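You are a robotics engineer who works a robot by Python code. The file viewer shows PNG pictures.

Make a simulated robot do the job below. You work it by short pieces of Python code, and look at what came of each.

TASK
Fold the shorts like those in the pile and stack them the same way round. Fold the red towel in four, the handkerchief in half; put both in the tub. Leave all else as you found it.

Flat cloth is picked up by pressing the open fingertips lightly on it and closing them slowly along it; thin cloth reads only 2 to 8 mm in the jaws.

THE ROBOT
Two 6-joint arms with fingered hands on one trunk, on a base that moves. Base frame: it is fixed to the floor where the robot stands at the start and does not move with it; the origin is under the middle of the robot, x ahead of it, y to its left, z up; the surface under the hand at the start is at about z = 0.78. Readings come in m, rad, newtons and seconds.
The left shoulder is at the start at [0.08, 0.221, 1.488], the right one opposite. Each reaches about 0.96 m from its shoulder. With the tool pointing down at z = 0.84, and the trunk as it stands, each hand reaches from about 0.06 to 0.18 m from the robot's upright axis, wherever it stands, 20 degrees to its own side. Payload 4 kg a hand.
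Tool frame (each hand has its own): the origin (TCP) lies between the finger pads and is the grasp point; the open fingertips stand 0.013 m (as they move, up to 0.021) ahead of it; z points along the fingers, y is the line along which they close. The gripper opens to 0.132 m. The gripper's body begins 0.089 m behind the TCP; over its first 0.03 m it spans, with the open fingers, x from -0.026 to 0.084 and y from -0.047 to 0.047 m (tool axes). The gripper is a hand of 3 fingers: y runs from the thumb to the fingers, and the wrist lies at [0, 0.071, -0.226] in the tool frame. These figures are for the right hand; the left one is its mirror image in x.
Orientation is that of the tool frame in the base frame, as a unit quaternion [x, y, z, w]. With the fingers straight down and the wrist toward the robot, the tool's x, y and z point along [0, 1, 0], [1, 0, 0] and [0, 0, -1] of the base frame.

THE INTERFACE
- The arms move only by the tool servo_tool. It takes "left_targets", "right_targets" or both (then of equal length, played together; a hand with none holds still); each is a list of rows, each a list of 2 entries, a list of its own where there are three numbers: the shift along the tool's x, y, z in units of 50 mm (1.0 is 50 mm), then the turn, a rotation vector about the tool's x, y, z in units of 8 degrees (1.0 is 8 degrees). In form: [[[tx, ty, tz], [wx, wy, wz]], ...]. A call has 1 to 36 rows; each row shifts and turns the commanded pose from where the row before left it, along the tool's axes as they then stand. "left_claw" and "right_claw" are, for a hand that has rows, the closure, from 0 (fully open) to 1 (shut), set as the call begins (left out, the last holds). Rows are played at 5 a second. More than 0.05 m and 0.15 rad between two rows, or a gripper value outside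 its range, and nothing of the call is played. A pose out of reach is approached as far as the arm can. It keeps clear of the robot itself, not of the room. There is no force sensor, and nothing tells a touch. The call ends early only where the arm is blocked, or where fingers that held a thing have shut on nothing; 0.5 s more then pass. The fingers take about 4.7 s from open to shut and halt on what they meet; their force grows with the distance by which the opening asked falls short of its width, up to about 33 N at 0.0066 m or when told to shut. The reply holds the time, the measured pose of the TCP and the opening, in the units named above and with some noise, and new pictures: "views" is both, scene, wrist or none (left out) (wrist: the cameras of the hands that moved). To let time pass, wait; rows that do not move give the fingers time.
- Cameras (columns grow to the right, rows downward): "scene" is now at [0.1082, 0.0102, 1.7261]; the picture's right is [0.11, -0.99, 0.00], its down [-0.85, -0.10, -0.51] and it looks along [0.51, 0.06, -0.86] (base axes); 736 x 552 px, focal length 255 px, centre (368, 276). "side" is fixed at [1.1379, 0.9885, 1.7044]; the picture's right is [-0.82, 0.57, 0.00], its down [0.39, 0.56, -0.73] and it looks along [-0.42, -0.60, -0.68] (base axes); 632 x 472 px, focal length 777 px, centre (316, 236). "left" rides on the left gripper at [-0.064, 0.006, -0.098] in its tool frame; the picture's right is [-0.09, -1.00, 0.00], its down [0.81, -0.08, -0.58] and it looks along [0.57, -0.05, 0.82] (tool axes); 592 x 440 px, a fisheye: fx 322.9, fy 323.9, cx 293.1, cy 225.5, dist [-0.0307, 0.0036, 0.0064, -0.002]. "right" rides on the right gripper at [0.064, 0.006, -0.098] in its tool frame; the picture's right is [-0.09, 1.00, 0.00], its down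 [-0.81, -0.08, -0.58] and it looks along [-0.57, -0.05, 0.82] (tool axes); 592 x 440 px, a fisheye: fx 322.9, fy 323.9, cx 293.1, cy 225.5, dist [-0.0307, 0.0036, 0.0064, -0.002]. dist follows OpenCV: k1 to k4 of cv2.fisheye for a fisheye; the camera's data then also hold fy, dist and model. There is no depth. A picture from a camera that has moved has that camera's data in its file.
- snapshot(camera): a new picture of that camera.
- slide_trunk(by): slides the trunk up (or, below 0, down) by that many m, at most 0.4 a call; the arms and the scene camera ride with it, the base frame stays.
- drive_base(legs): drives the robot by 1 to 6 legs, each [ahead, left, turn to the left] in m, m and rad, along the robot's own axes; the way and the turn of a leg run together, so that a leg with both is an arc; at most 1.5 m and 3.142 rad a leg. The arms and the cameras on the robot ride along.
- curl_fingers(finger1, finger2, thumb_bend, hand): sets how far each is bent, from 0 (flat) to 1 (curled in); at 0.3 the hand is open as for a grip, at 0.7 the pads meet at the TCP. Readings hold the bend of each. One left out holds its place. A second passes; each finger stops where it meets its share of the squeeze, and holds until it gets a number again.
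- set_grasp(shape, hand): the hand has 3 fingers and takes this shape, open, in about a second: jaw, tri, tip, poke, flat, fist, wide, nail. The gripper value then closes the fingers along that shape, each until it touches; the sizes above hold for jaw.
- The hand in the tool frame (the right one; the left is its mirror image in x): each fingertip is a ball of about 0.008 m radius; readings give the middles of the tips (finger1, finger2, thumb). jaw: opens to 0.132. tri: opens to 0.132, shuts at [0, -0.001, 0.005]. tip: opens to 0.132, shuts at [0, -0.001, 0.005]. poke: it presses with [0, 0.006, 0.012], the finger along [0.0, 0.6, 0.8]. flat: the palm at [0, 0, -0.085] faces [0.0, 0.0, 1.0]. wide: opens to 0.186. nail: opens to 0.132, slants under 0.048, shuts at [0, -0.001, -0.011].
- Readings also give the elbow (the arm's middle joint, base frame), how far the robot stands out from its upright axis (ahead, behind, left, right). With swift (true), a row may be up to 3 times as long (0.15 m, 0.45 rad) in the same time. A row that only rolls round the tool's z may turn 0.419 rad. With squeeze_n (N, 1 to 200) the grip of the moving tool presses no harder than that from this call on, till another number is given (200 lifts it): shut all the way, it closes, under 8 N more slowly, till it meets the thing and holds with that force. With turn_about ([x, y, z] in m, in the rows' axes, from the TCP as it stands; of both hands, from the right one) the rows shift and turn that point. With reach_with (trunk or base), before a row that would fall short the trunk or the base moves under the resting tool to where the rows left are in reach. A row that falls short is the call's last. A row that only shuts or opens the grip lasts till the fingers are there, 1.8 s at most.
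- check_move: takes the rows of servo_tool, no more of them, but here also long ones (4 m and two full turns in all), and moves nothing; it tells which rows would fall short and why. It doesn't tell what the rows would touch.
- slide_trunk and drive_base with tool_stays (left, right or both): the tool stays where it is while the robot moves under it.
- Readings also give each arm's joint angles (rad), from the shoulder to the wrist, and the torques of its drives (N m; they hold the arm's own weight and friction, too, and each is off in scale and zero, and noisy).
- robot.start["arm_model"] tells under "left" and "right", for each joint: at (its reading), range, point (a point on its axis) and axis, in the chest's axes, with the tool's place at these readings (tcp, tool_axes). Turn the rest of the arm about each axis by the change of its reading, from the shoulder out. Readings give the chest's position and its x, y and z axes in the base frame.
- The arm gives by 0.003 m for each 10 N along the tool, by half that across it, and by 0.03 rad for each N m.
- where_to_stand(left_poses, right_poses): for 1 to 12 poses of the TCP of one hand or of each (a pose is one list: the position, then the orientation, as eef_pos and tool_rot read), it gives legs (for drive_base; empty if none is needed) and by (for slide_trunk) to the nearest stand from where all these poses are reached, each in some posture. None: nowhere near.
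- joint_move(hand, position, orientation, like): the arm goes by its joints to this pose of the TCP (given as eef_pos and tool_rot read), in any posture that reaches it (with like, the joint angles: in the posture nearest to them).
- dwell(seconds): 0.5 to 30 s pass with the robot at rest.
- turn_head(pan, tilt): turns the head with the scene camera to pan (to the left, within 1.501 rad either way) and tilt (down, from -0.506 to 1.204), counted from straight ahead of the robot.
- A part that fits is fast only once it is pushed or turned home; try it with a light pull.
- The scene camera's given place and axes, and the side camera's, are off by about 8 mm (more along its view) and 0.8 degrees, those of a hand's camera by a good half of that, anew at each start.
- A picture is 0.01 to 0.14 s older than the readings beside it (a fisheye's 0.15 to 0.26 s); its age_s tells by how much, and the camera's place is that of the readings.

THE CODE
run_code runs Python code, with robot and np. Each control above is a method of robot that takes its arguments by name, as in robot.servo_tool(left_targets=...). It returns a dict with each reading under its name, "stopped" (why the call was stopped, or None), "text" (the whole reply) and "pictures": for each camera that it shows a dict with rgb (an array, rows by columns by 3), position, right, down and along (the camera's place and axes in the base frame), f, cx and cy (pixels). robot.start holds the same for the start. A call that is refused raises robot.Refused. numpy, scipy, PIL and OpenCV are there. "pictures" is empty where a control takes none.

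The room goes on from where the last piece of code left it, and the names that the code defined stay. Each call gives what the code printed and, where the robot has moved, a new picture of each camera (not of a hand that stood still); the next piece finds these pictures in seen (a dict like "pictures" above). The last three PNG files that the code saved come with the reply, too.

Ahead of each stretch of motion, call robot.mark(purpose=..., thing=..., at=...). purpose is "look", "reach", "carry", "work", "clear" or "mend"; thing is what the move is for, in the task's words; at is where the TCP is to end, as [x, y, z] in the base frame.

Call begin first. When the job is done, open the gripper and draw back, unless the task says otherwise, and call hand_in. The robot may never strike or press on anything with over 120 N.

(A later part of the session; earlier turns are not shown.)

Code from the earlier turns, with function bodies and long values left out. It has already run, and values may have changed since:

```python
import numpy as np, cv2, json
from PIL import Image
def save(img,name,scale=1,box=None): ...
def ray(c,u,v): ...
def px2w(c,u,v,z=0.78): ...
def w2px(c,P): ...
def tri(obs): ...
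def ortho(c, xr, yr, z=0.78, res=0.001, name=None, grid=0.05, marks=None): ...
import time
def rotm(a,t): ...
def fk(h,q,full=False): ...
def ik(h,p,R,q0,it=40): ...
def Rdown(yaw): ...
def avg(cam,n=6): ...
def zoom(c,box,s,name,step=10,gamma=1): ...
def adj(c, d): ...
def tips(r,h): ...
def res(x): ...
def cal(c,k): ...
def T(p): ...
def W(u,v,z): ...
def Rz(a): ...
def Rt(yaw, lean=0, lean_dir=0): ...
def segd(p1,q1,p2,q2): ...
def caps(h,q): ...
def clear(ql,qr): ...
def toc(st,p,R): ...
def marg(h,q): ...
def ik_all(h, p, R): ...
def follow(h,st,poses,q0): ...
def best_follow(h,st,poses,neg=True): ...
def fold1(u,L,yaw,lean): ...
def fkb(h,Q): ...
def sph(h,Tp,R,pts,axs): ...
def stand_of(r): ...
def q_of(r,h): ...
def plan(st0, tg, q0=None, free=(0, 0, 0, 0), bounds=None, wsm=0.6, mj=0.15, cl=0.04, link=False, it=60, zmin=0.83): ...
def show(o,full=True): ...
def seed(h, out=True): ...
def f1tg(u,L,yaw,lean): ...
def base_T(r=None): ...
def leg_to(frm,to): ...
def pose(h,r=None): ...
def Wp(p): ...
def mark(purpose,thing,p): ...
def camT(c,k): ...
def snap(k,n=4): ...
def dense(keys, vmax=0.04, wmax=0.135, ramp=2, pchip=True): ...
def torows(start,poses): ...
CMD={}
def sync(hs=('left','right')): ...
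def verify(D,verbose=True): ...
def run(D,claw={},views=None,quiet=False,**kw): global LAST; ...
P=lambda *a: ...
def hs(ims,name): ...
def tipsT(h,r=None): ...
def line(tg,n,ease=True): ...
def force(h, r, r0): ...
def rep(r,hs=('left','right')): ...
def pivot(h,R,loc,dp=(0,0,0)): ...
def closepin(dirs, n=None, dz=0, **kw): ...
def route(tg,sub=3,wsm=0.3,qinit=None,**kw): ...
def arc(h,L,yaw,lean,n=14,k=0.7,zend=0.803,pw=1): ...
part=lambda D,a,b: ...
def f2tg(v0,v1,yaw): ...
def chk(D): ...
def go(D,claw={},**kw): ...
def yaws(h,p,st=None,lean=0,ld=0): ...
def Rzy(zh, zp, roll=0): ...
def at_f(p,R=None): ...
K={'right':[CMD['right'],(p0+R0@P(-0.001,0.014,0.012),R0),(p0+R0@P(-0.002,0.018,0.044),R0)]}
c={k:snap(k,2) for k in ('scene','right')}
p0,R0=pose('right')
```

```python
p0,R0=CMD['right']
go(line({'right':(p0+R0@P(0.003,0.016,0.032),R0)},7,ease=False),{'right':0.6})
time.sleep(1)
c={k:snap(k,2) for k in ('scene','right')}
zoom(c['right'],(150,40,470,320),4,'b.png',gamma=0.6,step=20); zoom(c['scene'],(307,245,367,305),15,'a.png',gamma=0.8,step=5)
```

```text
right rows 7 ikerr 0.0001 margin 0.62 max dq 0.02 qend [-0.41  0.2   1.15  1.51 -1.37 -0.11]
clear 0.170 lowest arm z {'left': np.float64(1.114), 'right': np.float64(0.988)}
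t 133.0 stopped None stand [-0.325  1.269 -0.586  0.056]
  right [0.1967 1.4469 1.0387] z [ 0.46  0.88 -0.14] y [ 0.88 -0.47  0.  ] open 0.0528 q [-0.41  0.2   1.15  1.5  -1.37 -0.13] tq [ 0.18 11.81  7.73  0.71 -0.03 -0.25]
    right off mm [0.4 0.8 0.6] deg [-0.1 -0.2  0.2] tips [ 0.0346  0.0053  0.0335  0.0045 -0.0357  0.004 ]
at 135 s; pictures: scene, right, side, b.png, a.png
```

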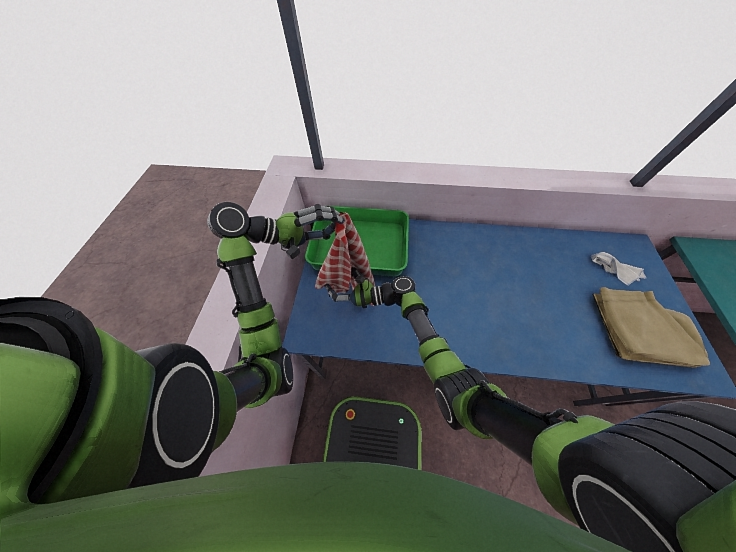

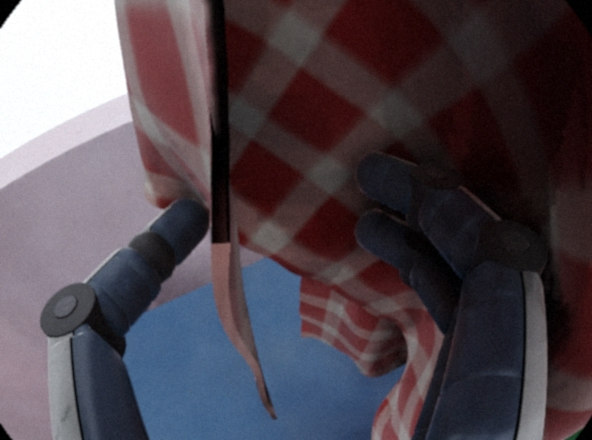

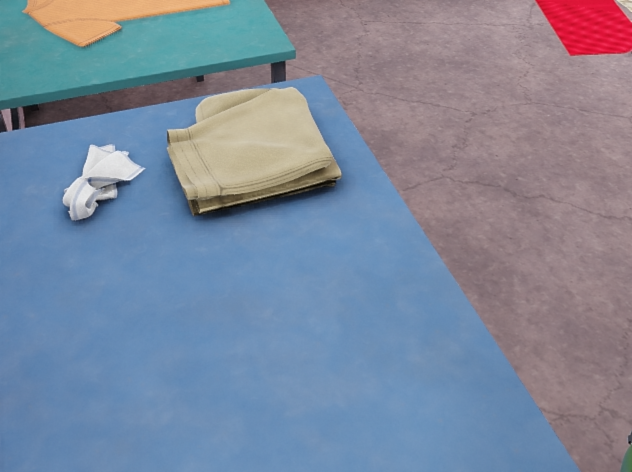

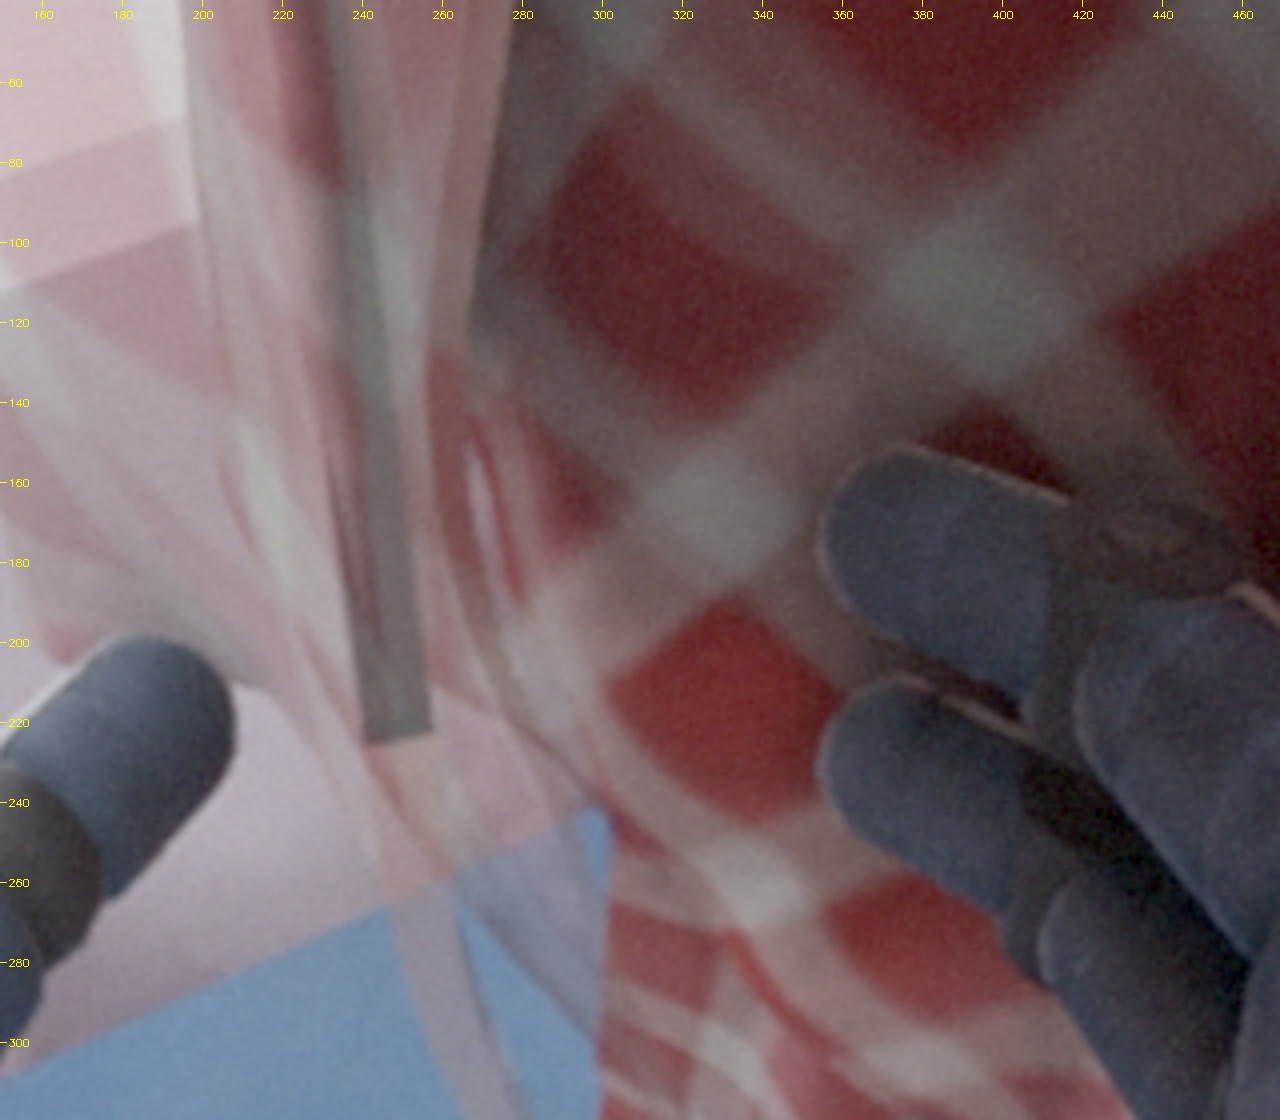

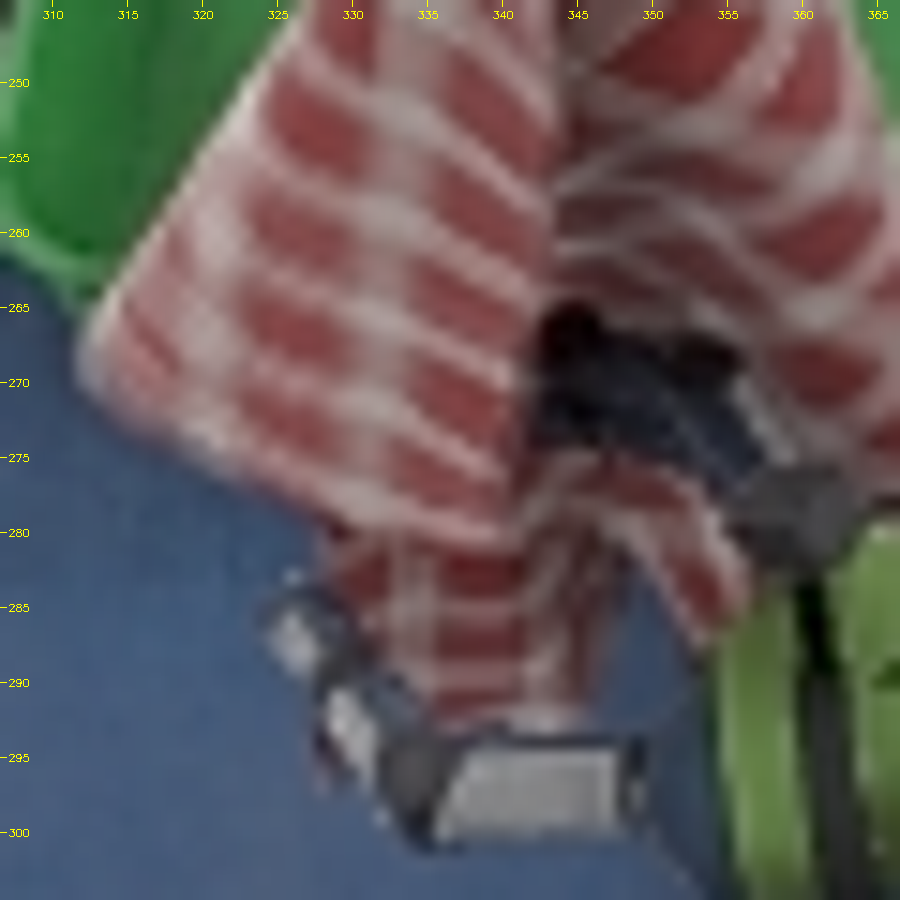

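```python
time.sleep(2)
c={k:snap(k,1) for k in ('scene','right')}; c2=snap('right',1)
hs([c['right']['rgb'],c2['rgb']],'b.png'); zoom(c['scene'],(307,245,377,315),13,'a.png',gamma=0.8,step=5)
print(w2px(c['scene'],tipsT('right')))
```

```text
[[338.6085 268.0623]
 [340.1341 272.4579]
 [326.9847 285.2505]]
at 136 s; pictures: b.png, a.png
```

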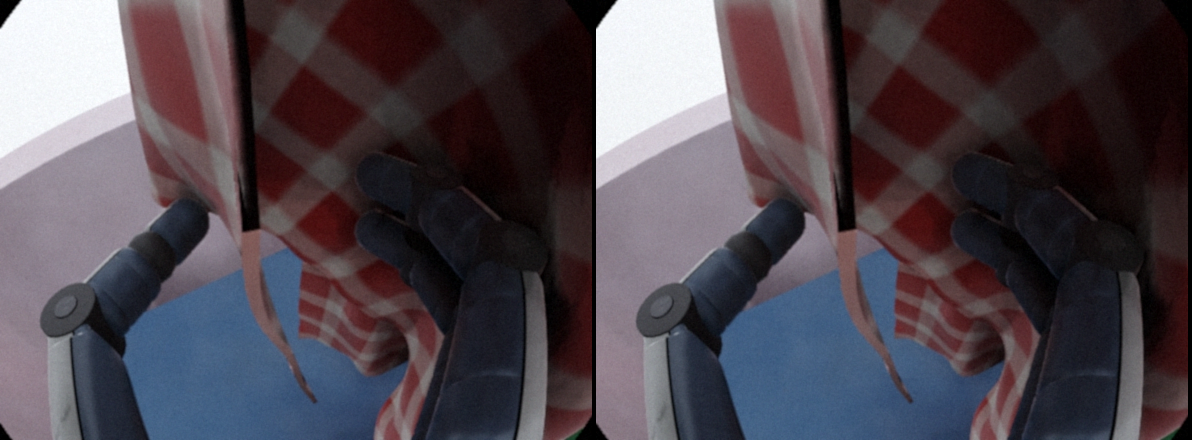

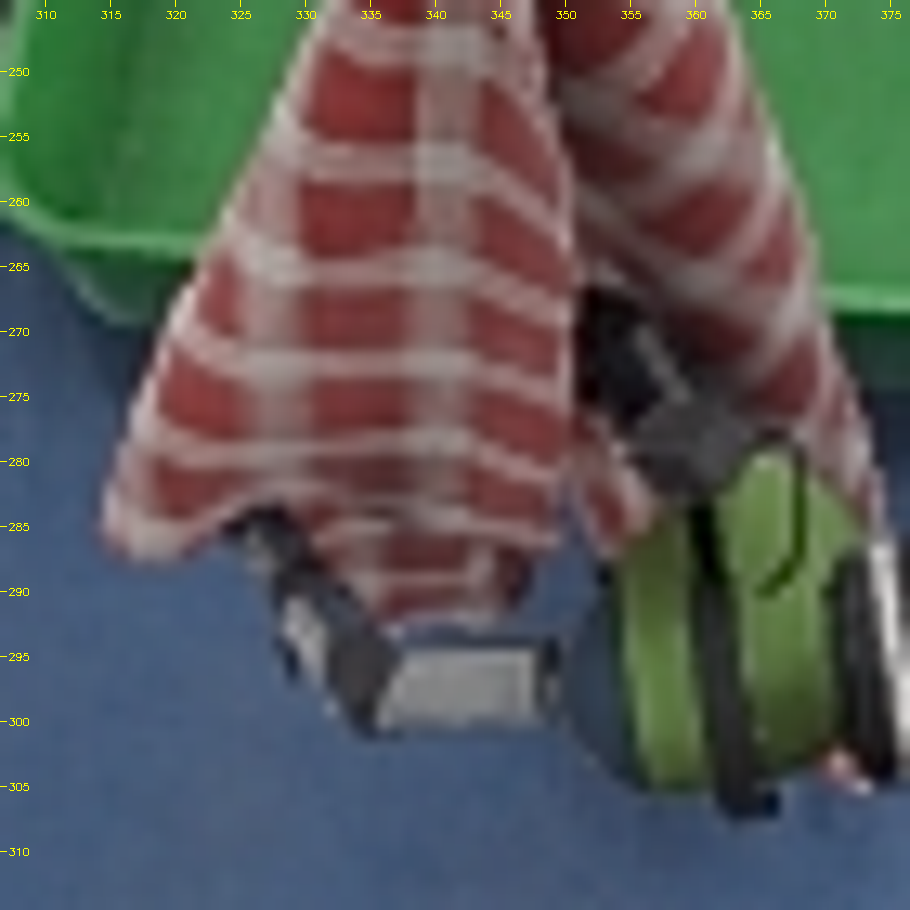

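```python
p0,R0=pose('right')
for n,a,b in (('D',(349.5,286.5),(316,402)),('e',(349.8,280.5),(251,231)),('fold',(315.5,286),(158,203))):
    p,e=tri([(c['scene'],*a),(c['right'],*b)]); print(n,p,round(e[0],4),'tool',R0.T@(p-p0))
```

```text
D [0.1758 1.3916 1.0248] 0.002 tool [-0.0219  0.0073 -0.0562]
e [0.167  1.387  1.0912] 0.0037 tool [ 0.0428  0.002  -0.0735]
fold [0.1597 1.5047 1.0294] 0.0049 tool [-0.0043 -0.0597  0.0348]
at 136 s; pictures: none, as the robot has not moved
```

```python
p0,R0=CMD['right']
go(line({'right':(p0+R0@P(0.003,0.002,-0.044),R0)},7),{'right':0.74})
time.sleep(2.5)
c={k:snap(k,1) for k in ('scene','right')}; c2=snap('right',1)
hs([c['right']['rgb'],c2['rgb']],'b.png'); zoom(c['scene'],(307,245,377,315),13,'a.png',gamma=0.8,step=5)
print(w2px(c['scene'],tipsT('right')))
```

```text
right rows 7 ikerr 0.0002 margin 0.56 max dq 0.04 qend [-0.34  0.1   1.31  1.48 -1.44 -0.06]
clear 0.172 lowest arm z {'left': np.float64(1.114), 'right': np.float64(0.991)}
t 138.2 stopped None stand [-0.325  1.269 -0.586  0.056]
  right [0.1782 1.4076 1.0481] z [ 0.46  0.88 -0.14] y [ 0.88 -0.47  0.  ] open 0.0155 q [-0.34  0.1   1.31  1.48 -1.44 -0.07] tq [ 0.7   9.63  7.91  0.84  0.04 -0.25]
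    right off mm [0.4 0.6 0.9] deg [-0.1 -0.2  0.2] tips [ 0.0119  0.004   0.0143  0.0038 -0.0124  0.0024]
[[345.3066 277.2614]
 [347.1695 280.6631]
 [342.0558 284.8523]]
at 140 s; pictures: scene, right, side, b.png, a.png
```

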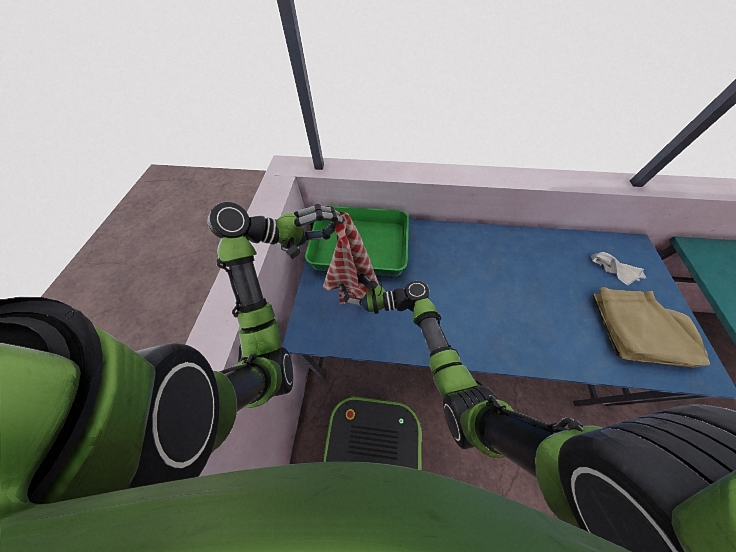

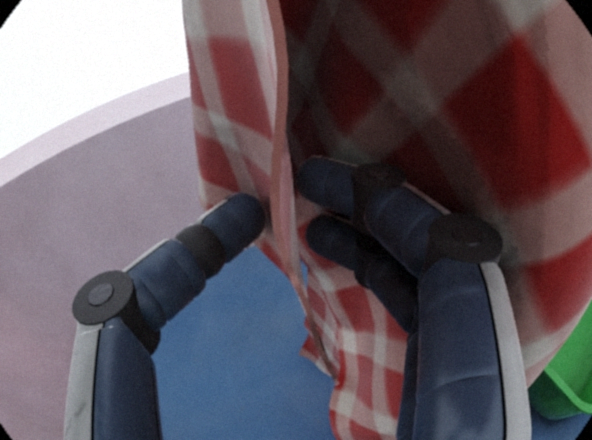

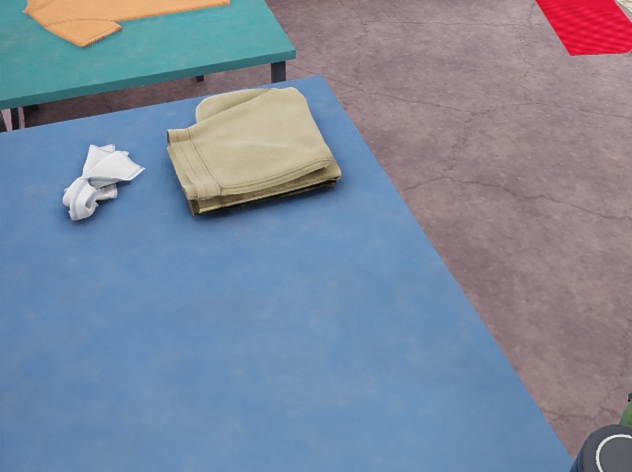

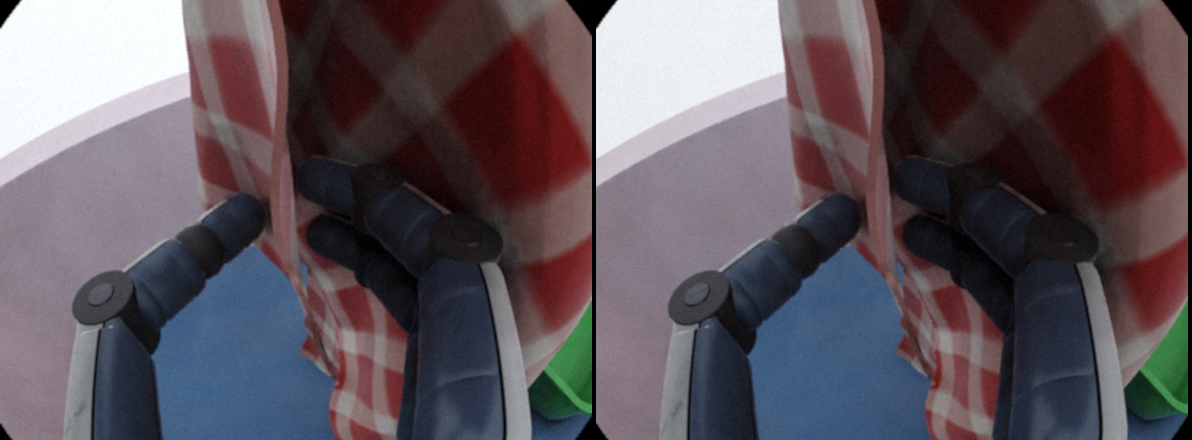

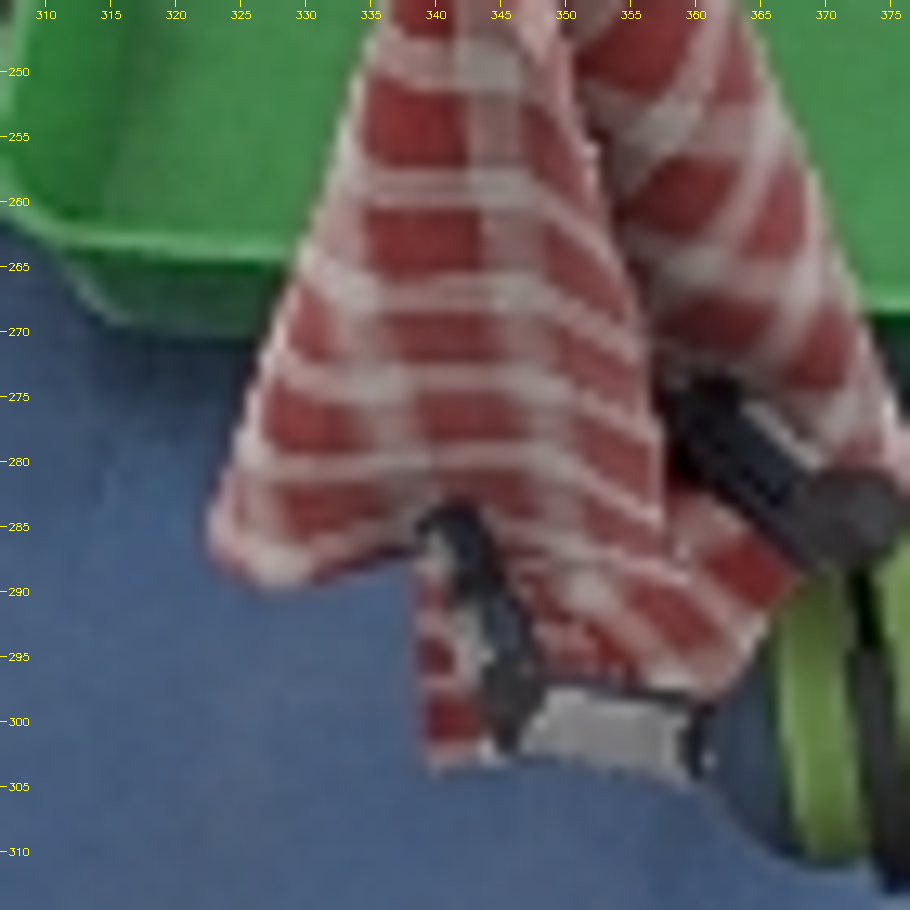

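```python
p0,R0=pose('right')
p,e=tri([(c['scene'],357,290),(c['right'],332,377)]); print(p,e,R0.T@(p-p0))
p0,R0=CMD['right']
go(line({'right':(p0+R0@P(-0.002,0.0,-0.036),R0)},7,ease=False),{'right':0.68})
time.sleep(2.5)
c={k:snap(k,1) for k in ('scene','right')}; c2=snap('right',1)
hs([c['right']['rgb'],c2['rgb']],'b.png'); zoom(c['scene'],(317,245,387,315),13,'a.png',gamma=0.8,step=5)
print(w2px(c['scene'],tipsT('right')))
```

```text
[0.172  1.3655 1.0077] [np.float64(0.0036157082454925447), np.float64(0.0036157082454930894)] [-0.0456  0.014  -0.0342]
right rows 7 ikerr 0.0001 margin 0.50 max dq 0.02 qend [-0.27  0.02  1.4   1.47 -1.51 -0.04]
clear 0.187 lowest arm z {'left': np.float64(1.114), 'right': np.float64(0.998)}
t 141.3 stopped None stand [-0.325  1.269 -0.586  0.056]
  right [0.1614 1.3763 1.0504] z [ 0.46  0.88 -0.14] y [ 0.88 -0.47  0.  ] open 0.0413 q [-0.27  0.03  1.4   1.47 -1.51 -0.06] tq [ 0.73  8.36  7.62  0.83 -0.13 -0.36]
    right off mm [0.5 0.9 0.2] deg [-0.1 -0.2  0.2] tips [ 0.0286  0.0048  0.0296  0.005  -0.03    0.0039]
[[356.6697 278.0999]
 [357.9849 281.8941]
 [347.0829 293.5961]]
at 144 s; pictures: scene, right, side, b.png, a.png
```

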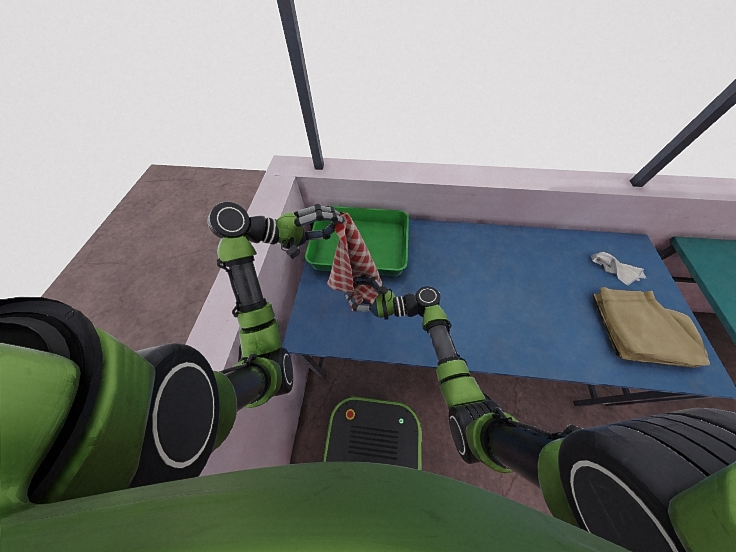

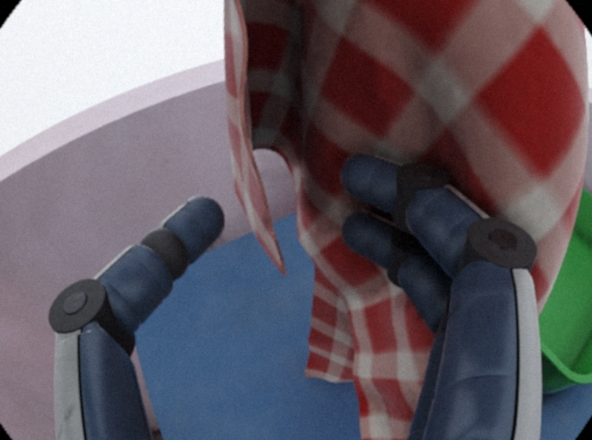

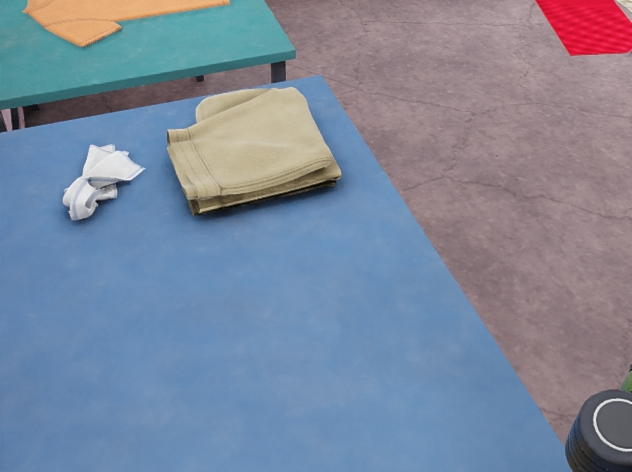

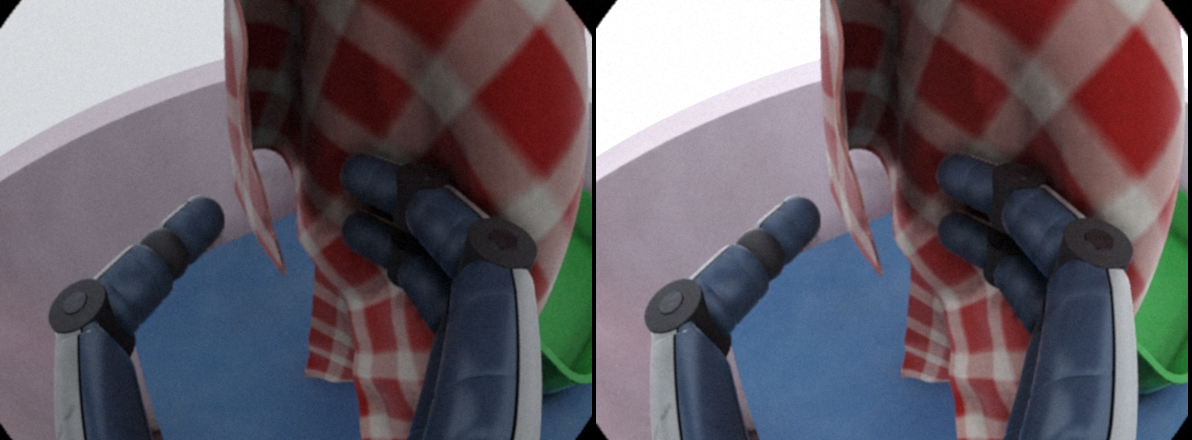

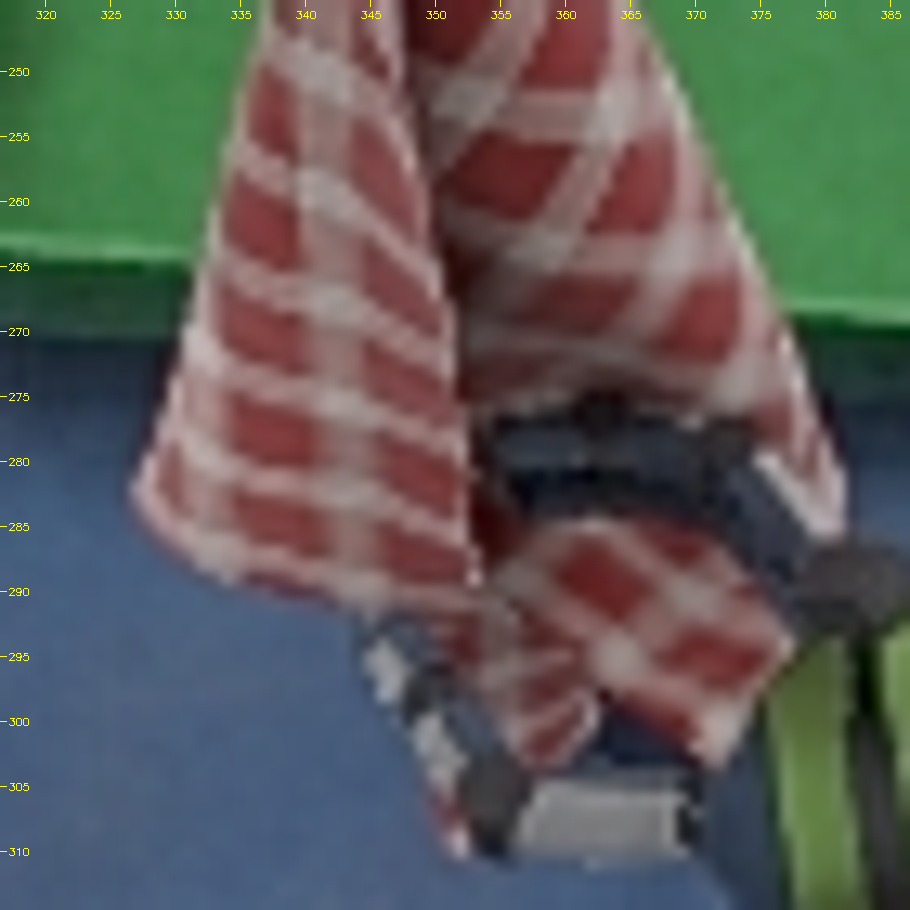

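```python
p0,R0=pose('right')
p,e=tri([(c['scene'],353.2,292),(c['right'],286,273)]); print(p,e,R0.T@(p-p0))
# edge curve: intersect right-camera rays with the plane of the scene-camera edge line
d1,d2=ray(c['scene'],351.3,270)[0],ray(c['scene'],353,290)[0]; n=np.cross(d1,d2); o=c['scene']['position']
for b in ((284,262),(270,215),(254,170),(246,110),(246,50)):
    d=ray(c['right'],*b)[0]; t=n@(o-c['right']['position'])/(n@d); print(b,R0.T@(c['right']['position']+t*d-p0))
```

```text
[0.1609 1.3792 1.0159] [np.float64(0.0003582870567756085), np.float64(0.000358287056775705)] [-0.0338 -0.0019  0.0071]
(284, 262) [-0.0268 -0.0021  0.0059]
(270, 215) [ 0.0006 -0.0038 -0.0003]
(254, 170) [ 0.0204 -0.0058 -0.0055]
(246, 110) [ 0.04   -0.0049 -0.0081]
(246, 50) [ 0.0566 -0.0025 -0.009 ]
at 144 s; pictures: none, as the robot has not moved
```

```python
p0,R0=CMD['right']
go(line({'right':(p0+R0@P(-0.012,-0.005,0.022),R0)},4))
c={k:snap(k,1) for k in ('scene','right')}
hs([c['right']['rgb'],np.array(Image.fromarray(c['scene']['rgb']).crop((320,255,380,315)).resize((440,440),Image.BICUBIC))],'a.png')
print(w2px(c['scene'],tipsT('right')))
```

```text
right rows 4 ikerr 0.0002 margin 0.53 max dq 0.03 qend [-0.32  0.06  1.31  1.48 -1.46 -0.1 ]
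clear 0.203 lowest arm z {'left': np.float64(1.114), 'right': np.float64(0.984)}
t 144.7 stopped None stand [-0.325  1.269 -0.586  0.056]
  right [0.1666 1.3962 1.0356] z [ 0.46  0.88 -0.14] y [ 0.88 -0.47  0.01] open 0.0413 q [-0.32  0.07  1.3   1.48 -1.46 -0.11] tq [ 0.31  9.98  7.03  0.72 -0.06 -0.29]
    right off mm [0.7 0.8 0.3] deg [ 0.  -0.4  0.2] tips [ 0.0286  0.0048  0.0296  0.005  -0.03    0.0039]
[[351.1898 278.4648]
 [352.5964 282.1645]
 [341.6966 293.6636]]
at 145 s; pictures: scene, right, side, a.png
```

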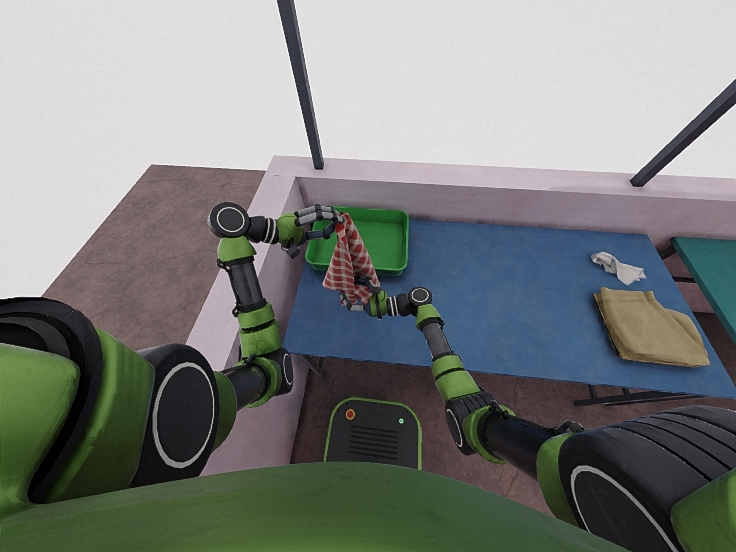

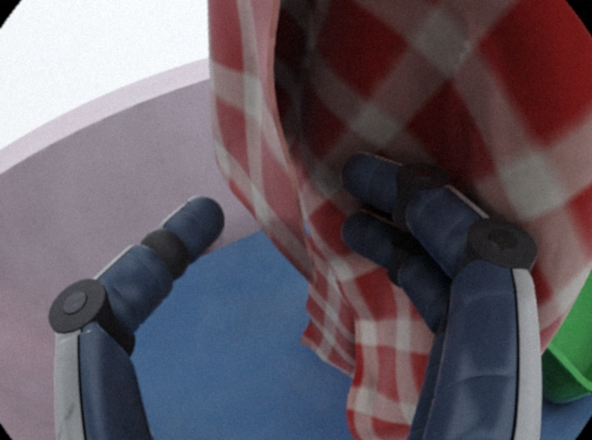

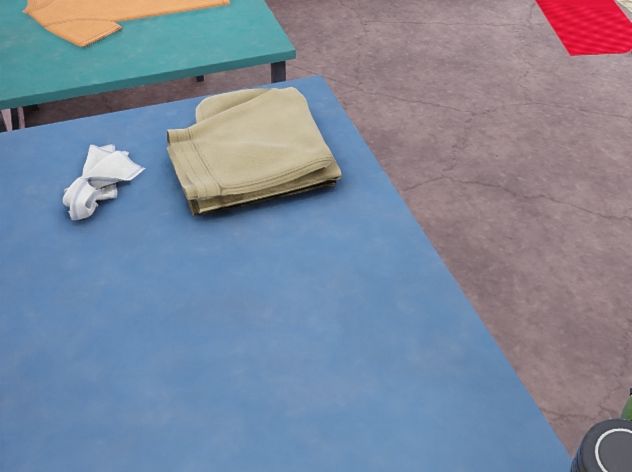

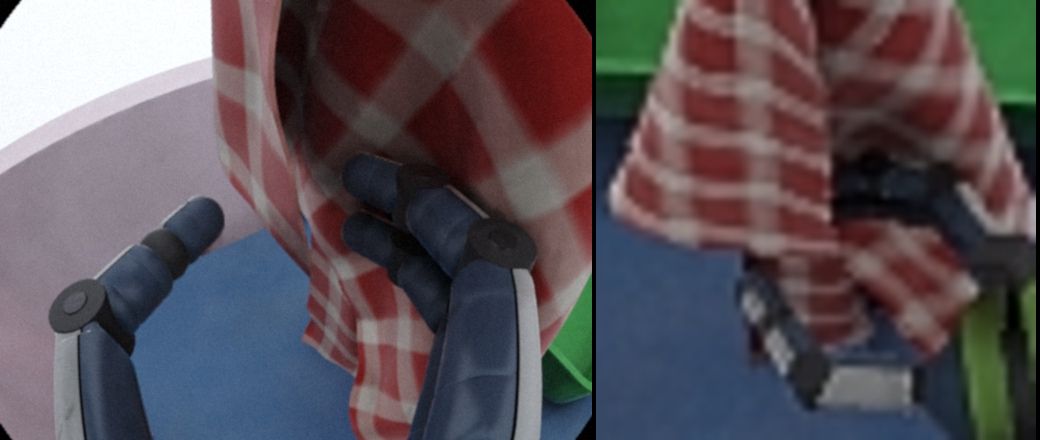

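```python
p0,R0=CMD['right']
go(line({'right':(p0+R0@P(0,0.004,0.002),R0)},6,ease=False),{'right':1})
c={k:snap(k,2) for k in ('scene','right')}
hs([np.array(Image.fromarray(c['right']['rgb']).crop((180,100,420,340)).resize((720,720),Image.BICUBIC)),np.array(Image.fromarray(c['scene']['rgb']).crop((320,255,380,315)).resize((720,720),Image.BICUBIC))],'a.png')
```

```text
right rows 6 ikerr 0.0000 margin 0.54 max dq 0.02 qend [-0.31  0.08  1.3   1.48 -1.46 -0.1 ]
clear 0.203 lowest arm z {'left': np.float64(1.114), 'right': np.float64(0.985)}
t 149.7 stopped None stand [-0.325  1.269 -0.586  0.056]
  right [0.1708 1.3963 1.0353] z [ 0.46  0.88 -0.14] y [ 0.88 -0.47  0.  ] open 0.0 q [-0.31  0.08  1.29  1.48 -1.46 -0.11] tq [ 0.23 10.05  8.04  0.84 -0.03 -0.27]
    right off mm [0.4 1.  0.3] deg [-0.1 -0.2  0.2] tips [ 0.0038  0.0052  0.0054  0.0056 -0.0037  0.0045]
at 150 s; pictures: scene, right, side, a.png
```

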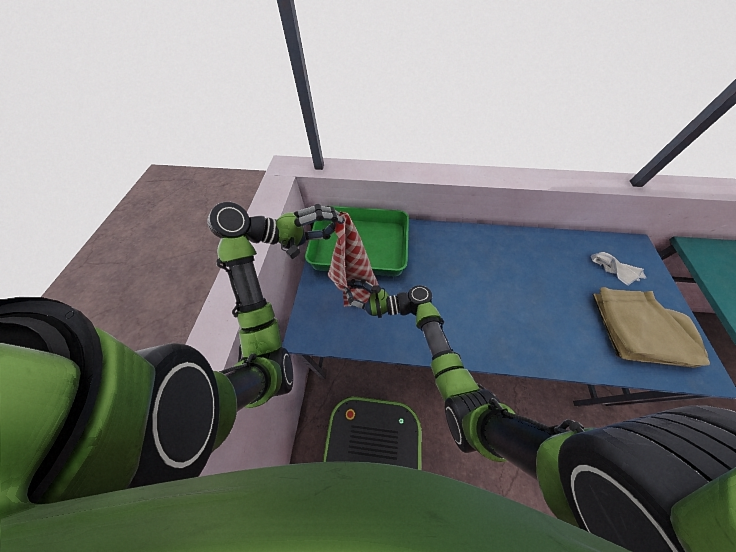

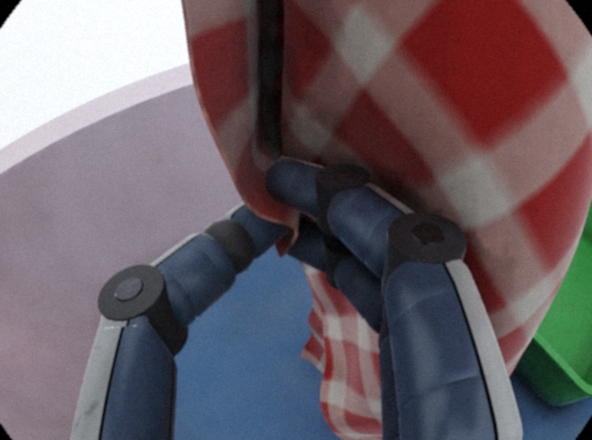

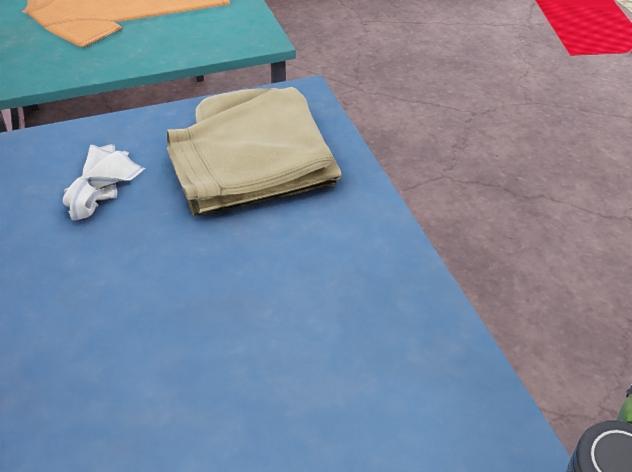

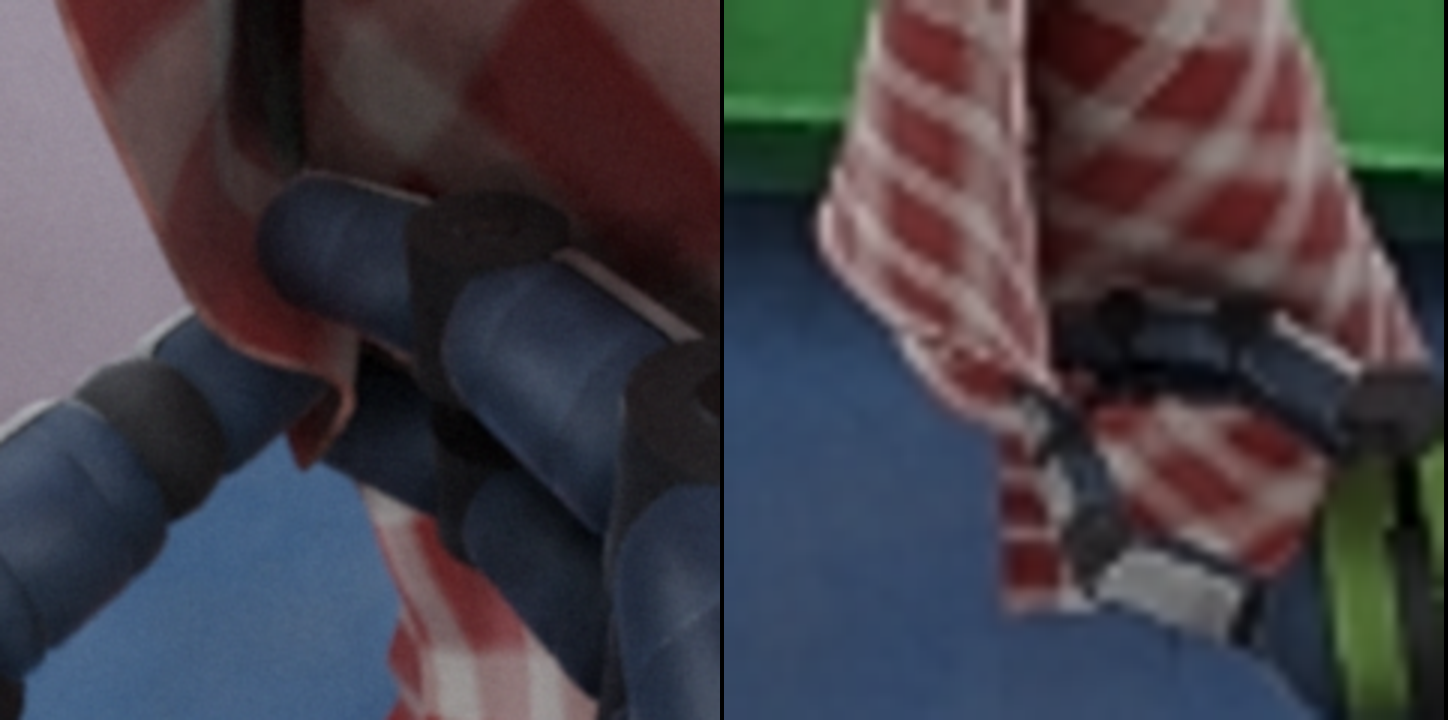

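```python
sync()
tg={'right':[(P(0.125,1.335,1.075),Rzy(55,10,80),(2,2,2)),(P(0.15,1.225,1.15),Rzy(42,12,55),(2,2,2)),(P(0.22,1.15,1.26),Rzy(28,14,25),(2,2,2)),(P(0.27,1.128,1.33),Rzy(15,15,5),(5,5,5))],
'left':[(P(0.205,1.40,1.33),Rzy(-60,-3,0),(2,2,2)),(P(0.22,1.403,1.33),Rzy(-47,3,0),(2,2,2)),(P(0.25,1.407,1.33),Rzy(-32,9,0),(2,2,2)),(P(0.27,1.41,1.33),Rzy(-18,15,0),(5,5,5))]}
K=route(tg,sub=1,wsm=1.0,mj=0.1)
D=dense(K,vmax=0.025,ramp=3,pchip=False)
print(max(np.linalg.norm(a[0]-b[0]) for a,b in zip(D['left'],D['right'])))
mark('work','red towel',K['right'][-1][0])
go(D)
time.sleep(2)
c={k:snap(k,1) for k in ('scene',)}
zoom(c['scene'],(290,170,490,330),6,'a.png',gamma=0.8)
```

```text
right plan err 0.0006 rot dev [3. 5. 2.] end dev [-3.  5.  2.]
left plan err 0.0012 rot dev [3. 6. 1.] end dev [-3. -6. -1.]
0.2949515093327728
left rows 22 ikerr 0.0002 margin 0.04 max dq 0.06 qend [ 0.04  0.18  2.37  0.32 -1.92 -0.21]
right rows 22 ikerr 0.0000 margin 0.04 max dq 0.11 qend [-0.02  0.19  2.37  0.31 -1.92 -0.05]
clear 0.184 lowest arm z {'left': np.float64(1.106), 'right': np.float64(0.988)}
t 155.9 stopped None stand [-0.325  1.268 -0.586  0.056]
  right [0.2708 1.1258 1.3286] z [ 0.93  0.32 -0.2 ] y [ 0.23 -0.07  0.97] open 0.0 q [-0.02  0.18  2.37  0.31 -1.91 -0.05] tq [ 0.63 10.23  6.68  0.07  0.88 -0.11]
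  left [0.2698 1.4087 1.3305] z [ 0.89 -0.4  -0.2 ] y [ 0.2  -0.04  0.98] open 0.0 q [ 0.04  0.18  2.38  0.32 -1.92 -0.22] tq [ 2.78 13.54  4.03  0.42  0.6   0.05]
    right off mm [ 0.8 -2.2 -1.4] deg [ 0.3 -0.1 -0.4] tips [ 0.0039  0.0061  0.0055  0.0049 -0.0026  0.0037]
    left off mm [-0.2 -1.3  0.5] deg [ 0.1 -0.1 -0.2] tips [ 0.0014  0.0048 -0.0038  0.0001 -0.0055  0.0008]
at 158 s; pictures: scene, right, left, side, a.png
```

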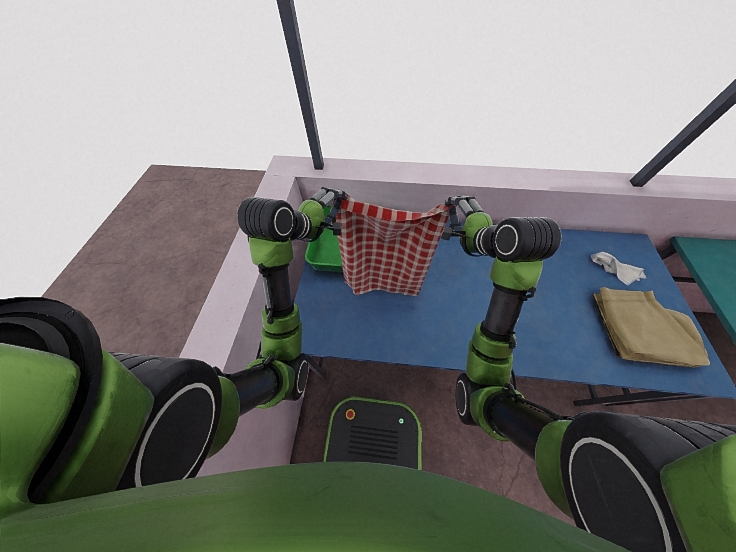

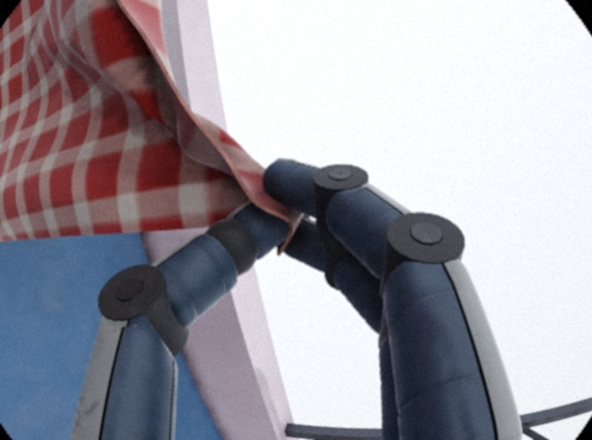

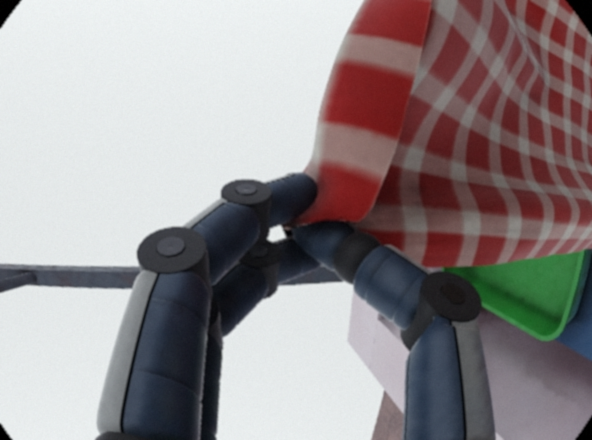

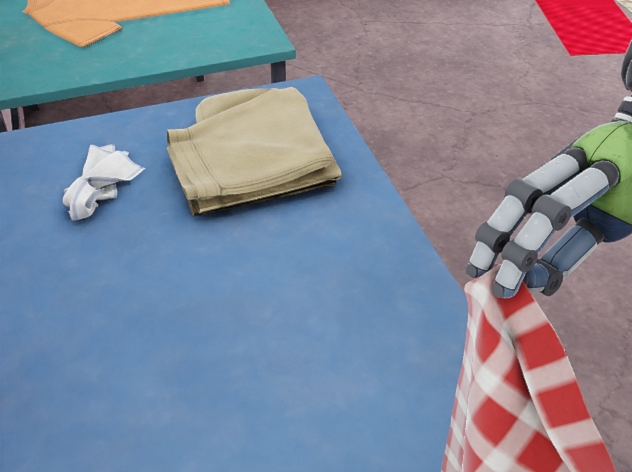

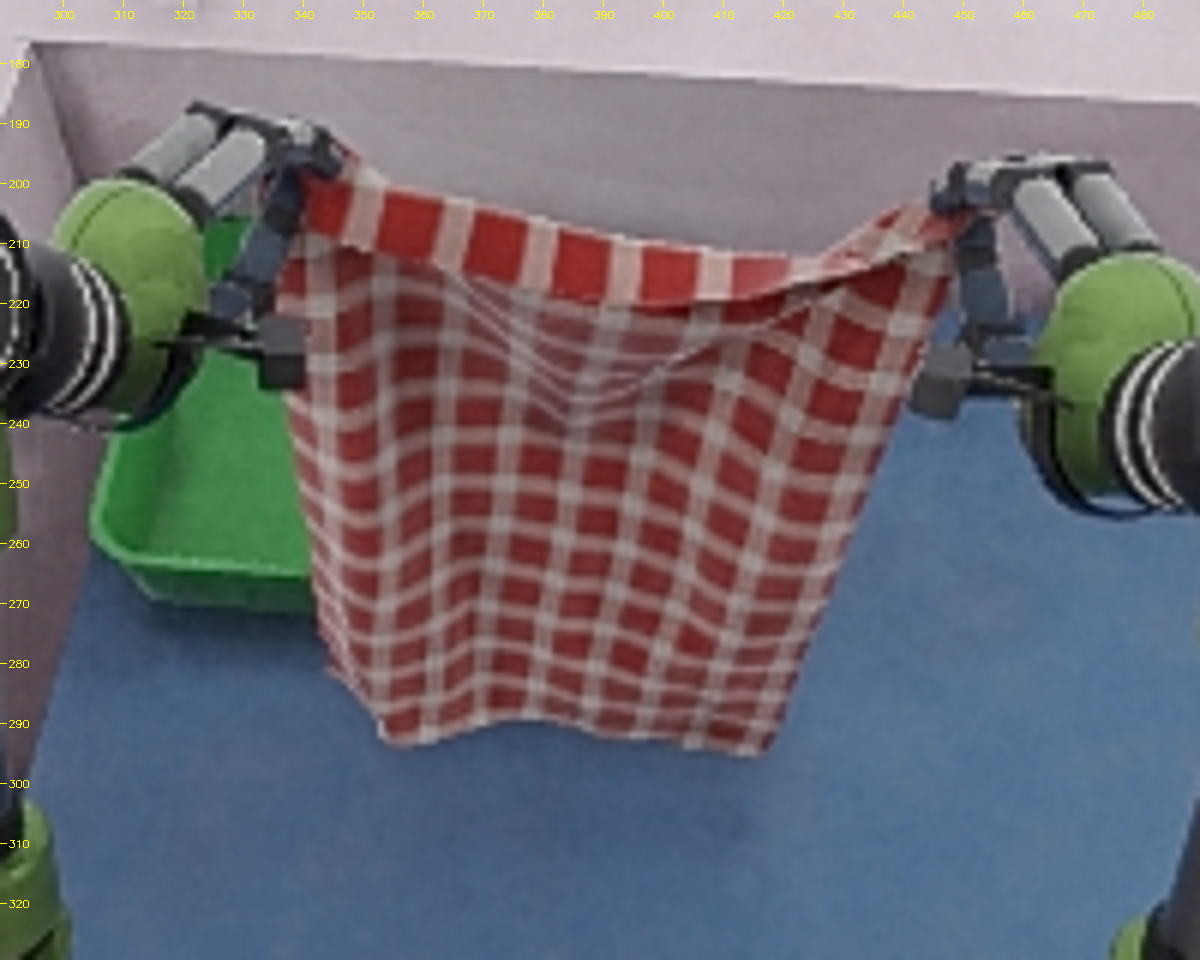

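```python
for a in ((354,293),(385,289),(416,295)):
    d=ray(c['scene'],*a)[0]; o=c['scene']['position']; print(o+d*(0.265-o[0])/d[0])
mark('carry','red towel',P(0.47,0.80,1.33))
LAST=robot.drive_base(legs=[leg_to(base_T(),[-0.32,0.95,0])]); rep(LAST); sync()
vm=0.95
K=route({'left':[(P(0.46,vm+0.137,1.325),Rzy(12,22,0),(6,6,6))],'right':[(P(0.46,vm-0.163,1.32),Rzy(15,22,0),(6,6,6))]},sub=3,wsm=1.0,mj=0.1)
go(dense(K,vmax=0.02,ramp=3))
time.sleep(2)
c={k:snap(k,1) for k in ('scene','side')}
zoom(c['scene'],(300,130,480,290),6,'a.png',gamma=0.8)
```

```text
[0.265  1.403  0.7991]
[0.265  1.2716 0.8608]
[0.265  1.1416 0.8315]
t 160.8 stopped None stand [-0.316  0.957  0.13   0.056]
  left [0.2765 1.1042 1.33  ] z [ 0.9  -0.39 -0.2 ] y [ 0.2  -0.04  0.98] open 0.0 q [ 0.04  0.18  2.38  0.32 -1.92 -0.22] tq [ 1.03 14.7   3.99  0.38  0.5   0.18]
  right [0.28   0.8218 1.3287] z [ 0.92  0.34 -0.21] y [ 0.24 -0.06  0.97] open 0.0 q [-0.01  0.18  2.37  0.31 -1.91 -0.06] tq [ 1.45  9.34  6.33  0.06  0.96 -0.16]
left plan err 0.0007 rot dev [0. 1. 0.] end dev [-0. -1.  0.]
right plan err 0.0006 rot dev [1. 0. 0.] end dev [-0. -0.  0.]
left rows 13 ikerr 0.0000 margin 0.08 max dq 0.09 qend [-0.24  0.65  1.67 -0.2  -1.87  0.33]
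right rows 13 ikerr 0.0001 margin 0.08 max dq 0.07 qend [-0.01  0.62  1.72  0.12 -1.86 -0.19]
clear 0.126 lowest arm z {'left': np.float64(1.113), 'right': np.float64(1.113)}
t 164.9 stopped None stand [-0.314  0.952  0.125  0.056]
  left [0.4594 1.0834 1.3251] z [ 0.91  0.18 -0.37] y [0.36 0.07 0.93] open 0.0 q [-0.24  0.65  1.69 -0.21 -1.87  0.32] tq [ 3.09 25.33  5.28 -0.12  0.49  0.07]
  right [0.4607 0.7834 1.3195] z [ 0.9   0.24 -0.37] y [0.36 0.09 0.93] open 0.0 q [-0.    0.61  1.74  0.13 -1.86 -0.19] tq [ 0.4  18.19  7.43 -0.15  0.72 -0.05]
    left off mm [-0.6 -3.6  0.1] deg [ 0.3 -0.  -0.3] tips [ 0.0026  0.0059 -0.0038  0.0001 -0.0052  0.0003]
    right off mm [ 0.7 -3.6 -0.5] deg [ 0.1 -0.1  0. ] tips [ 0.0039  0.0061  0.0055  0.0049 -0.0025  0.0035]
at 167 s; pictures: scene, right, left, side, a.png
```

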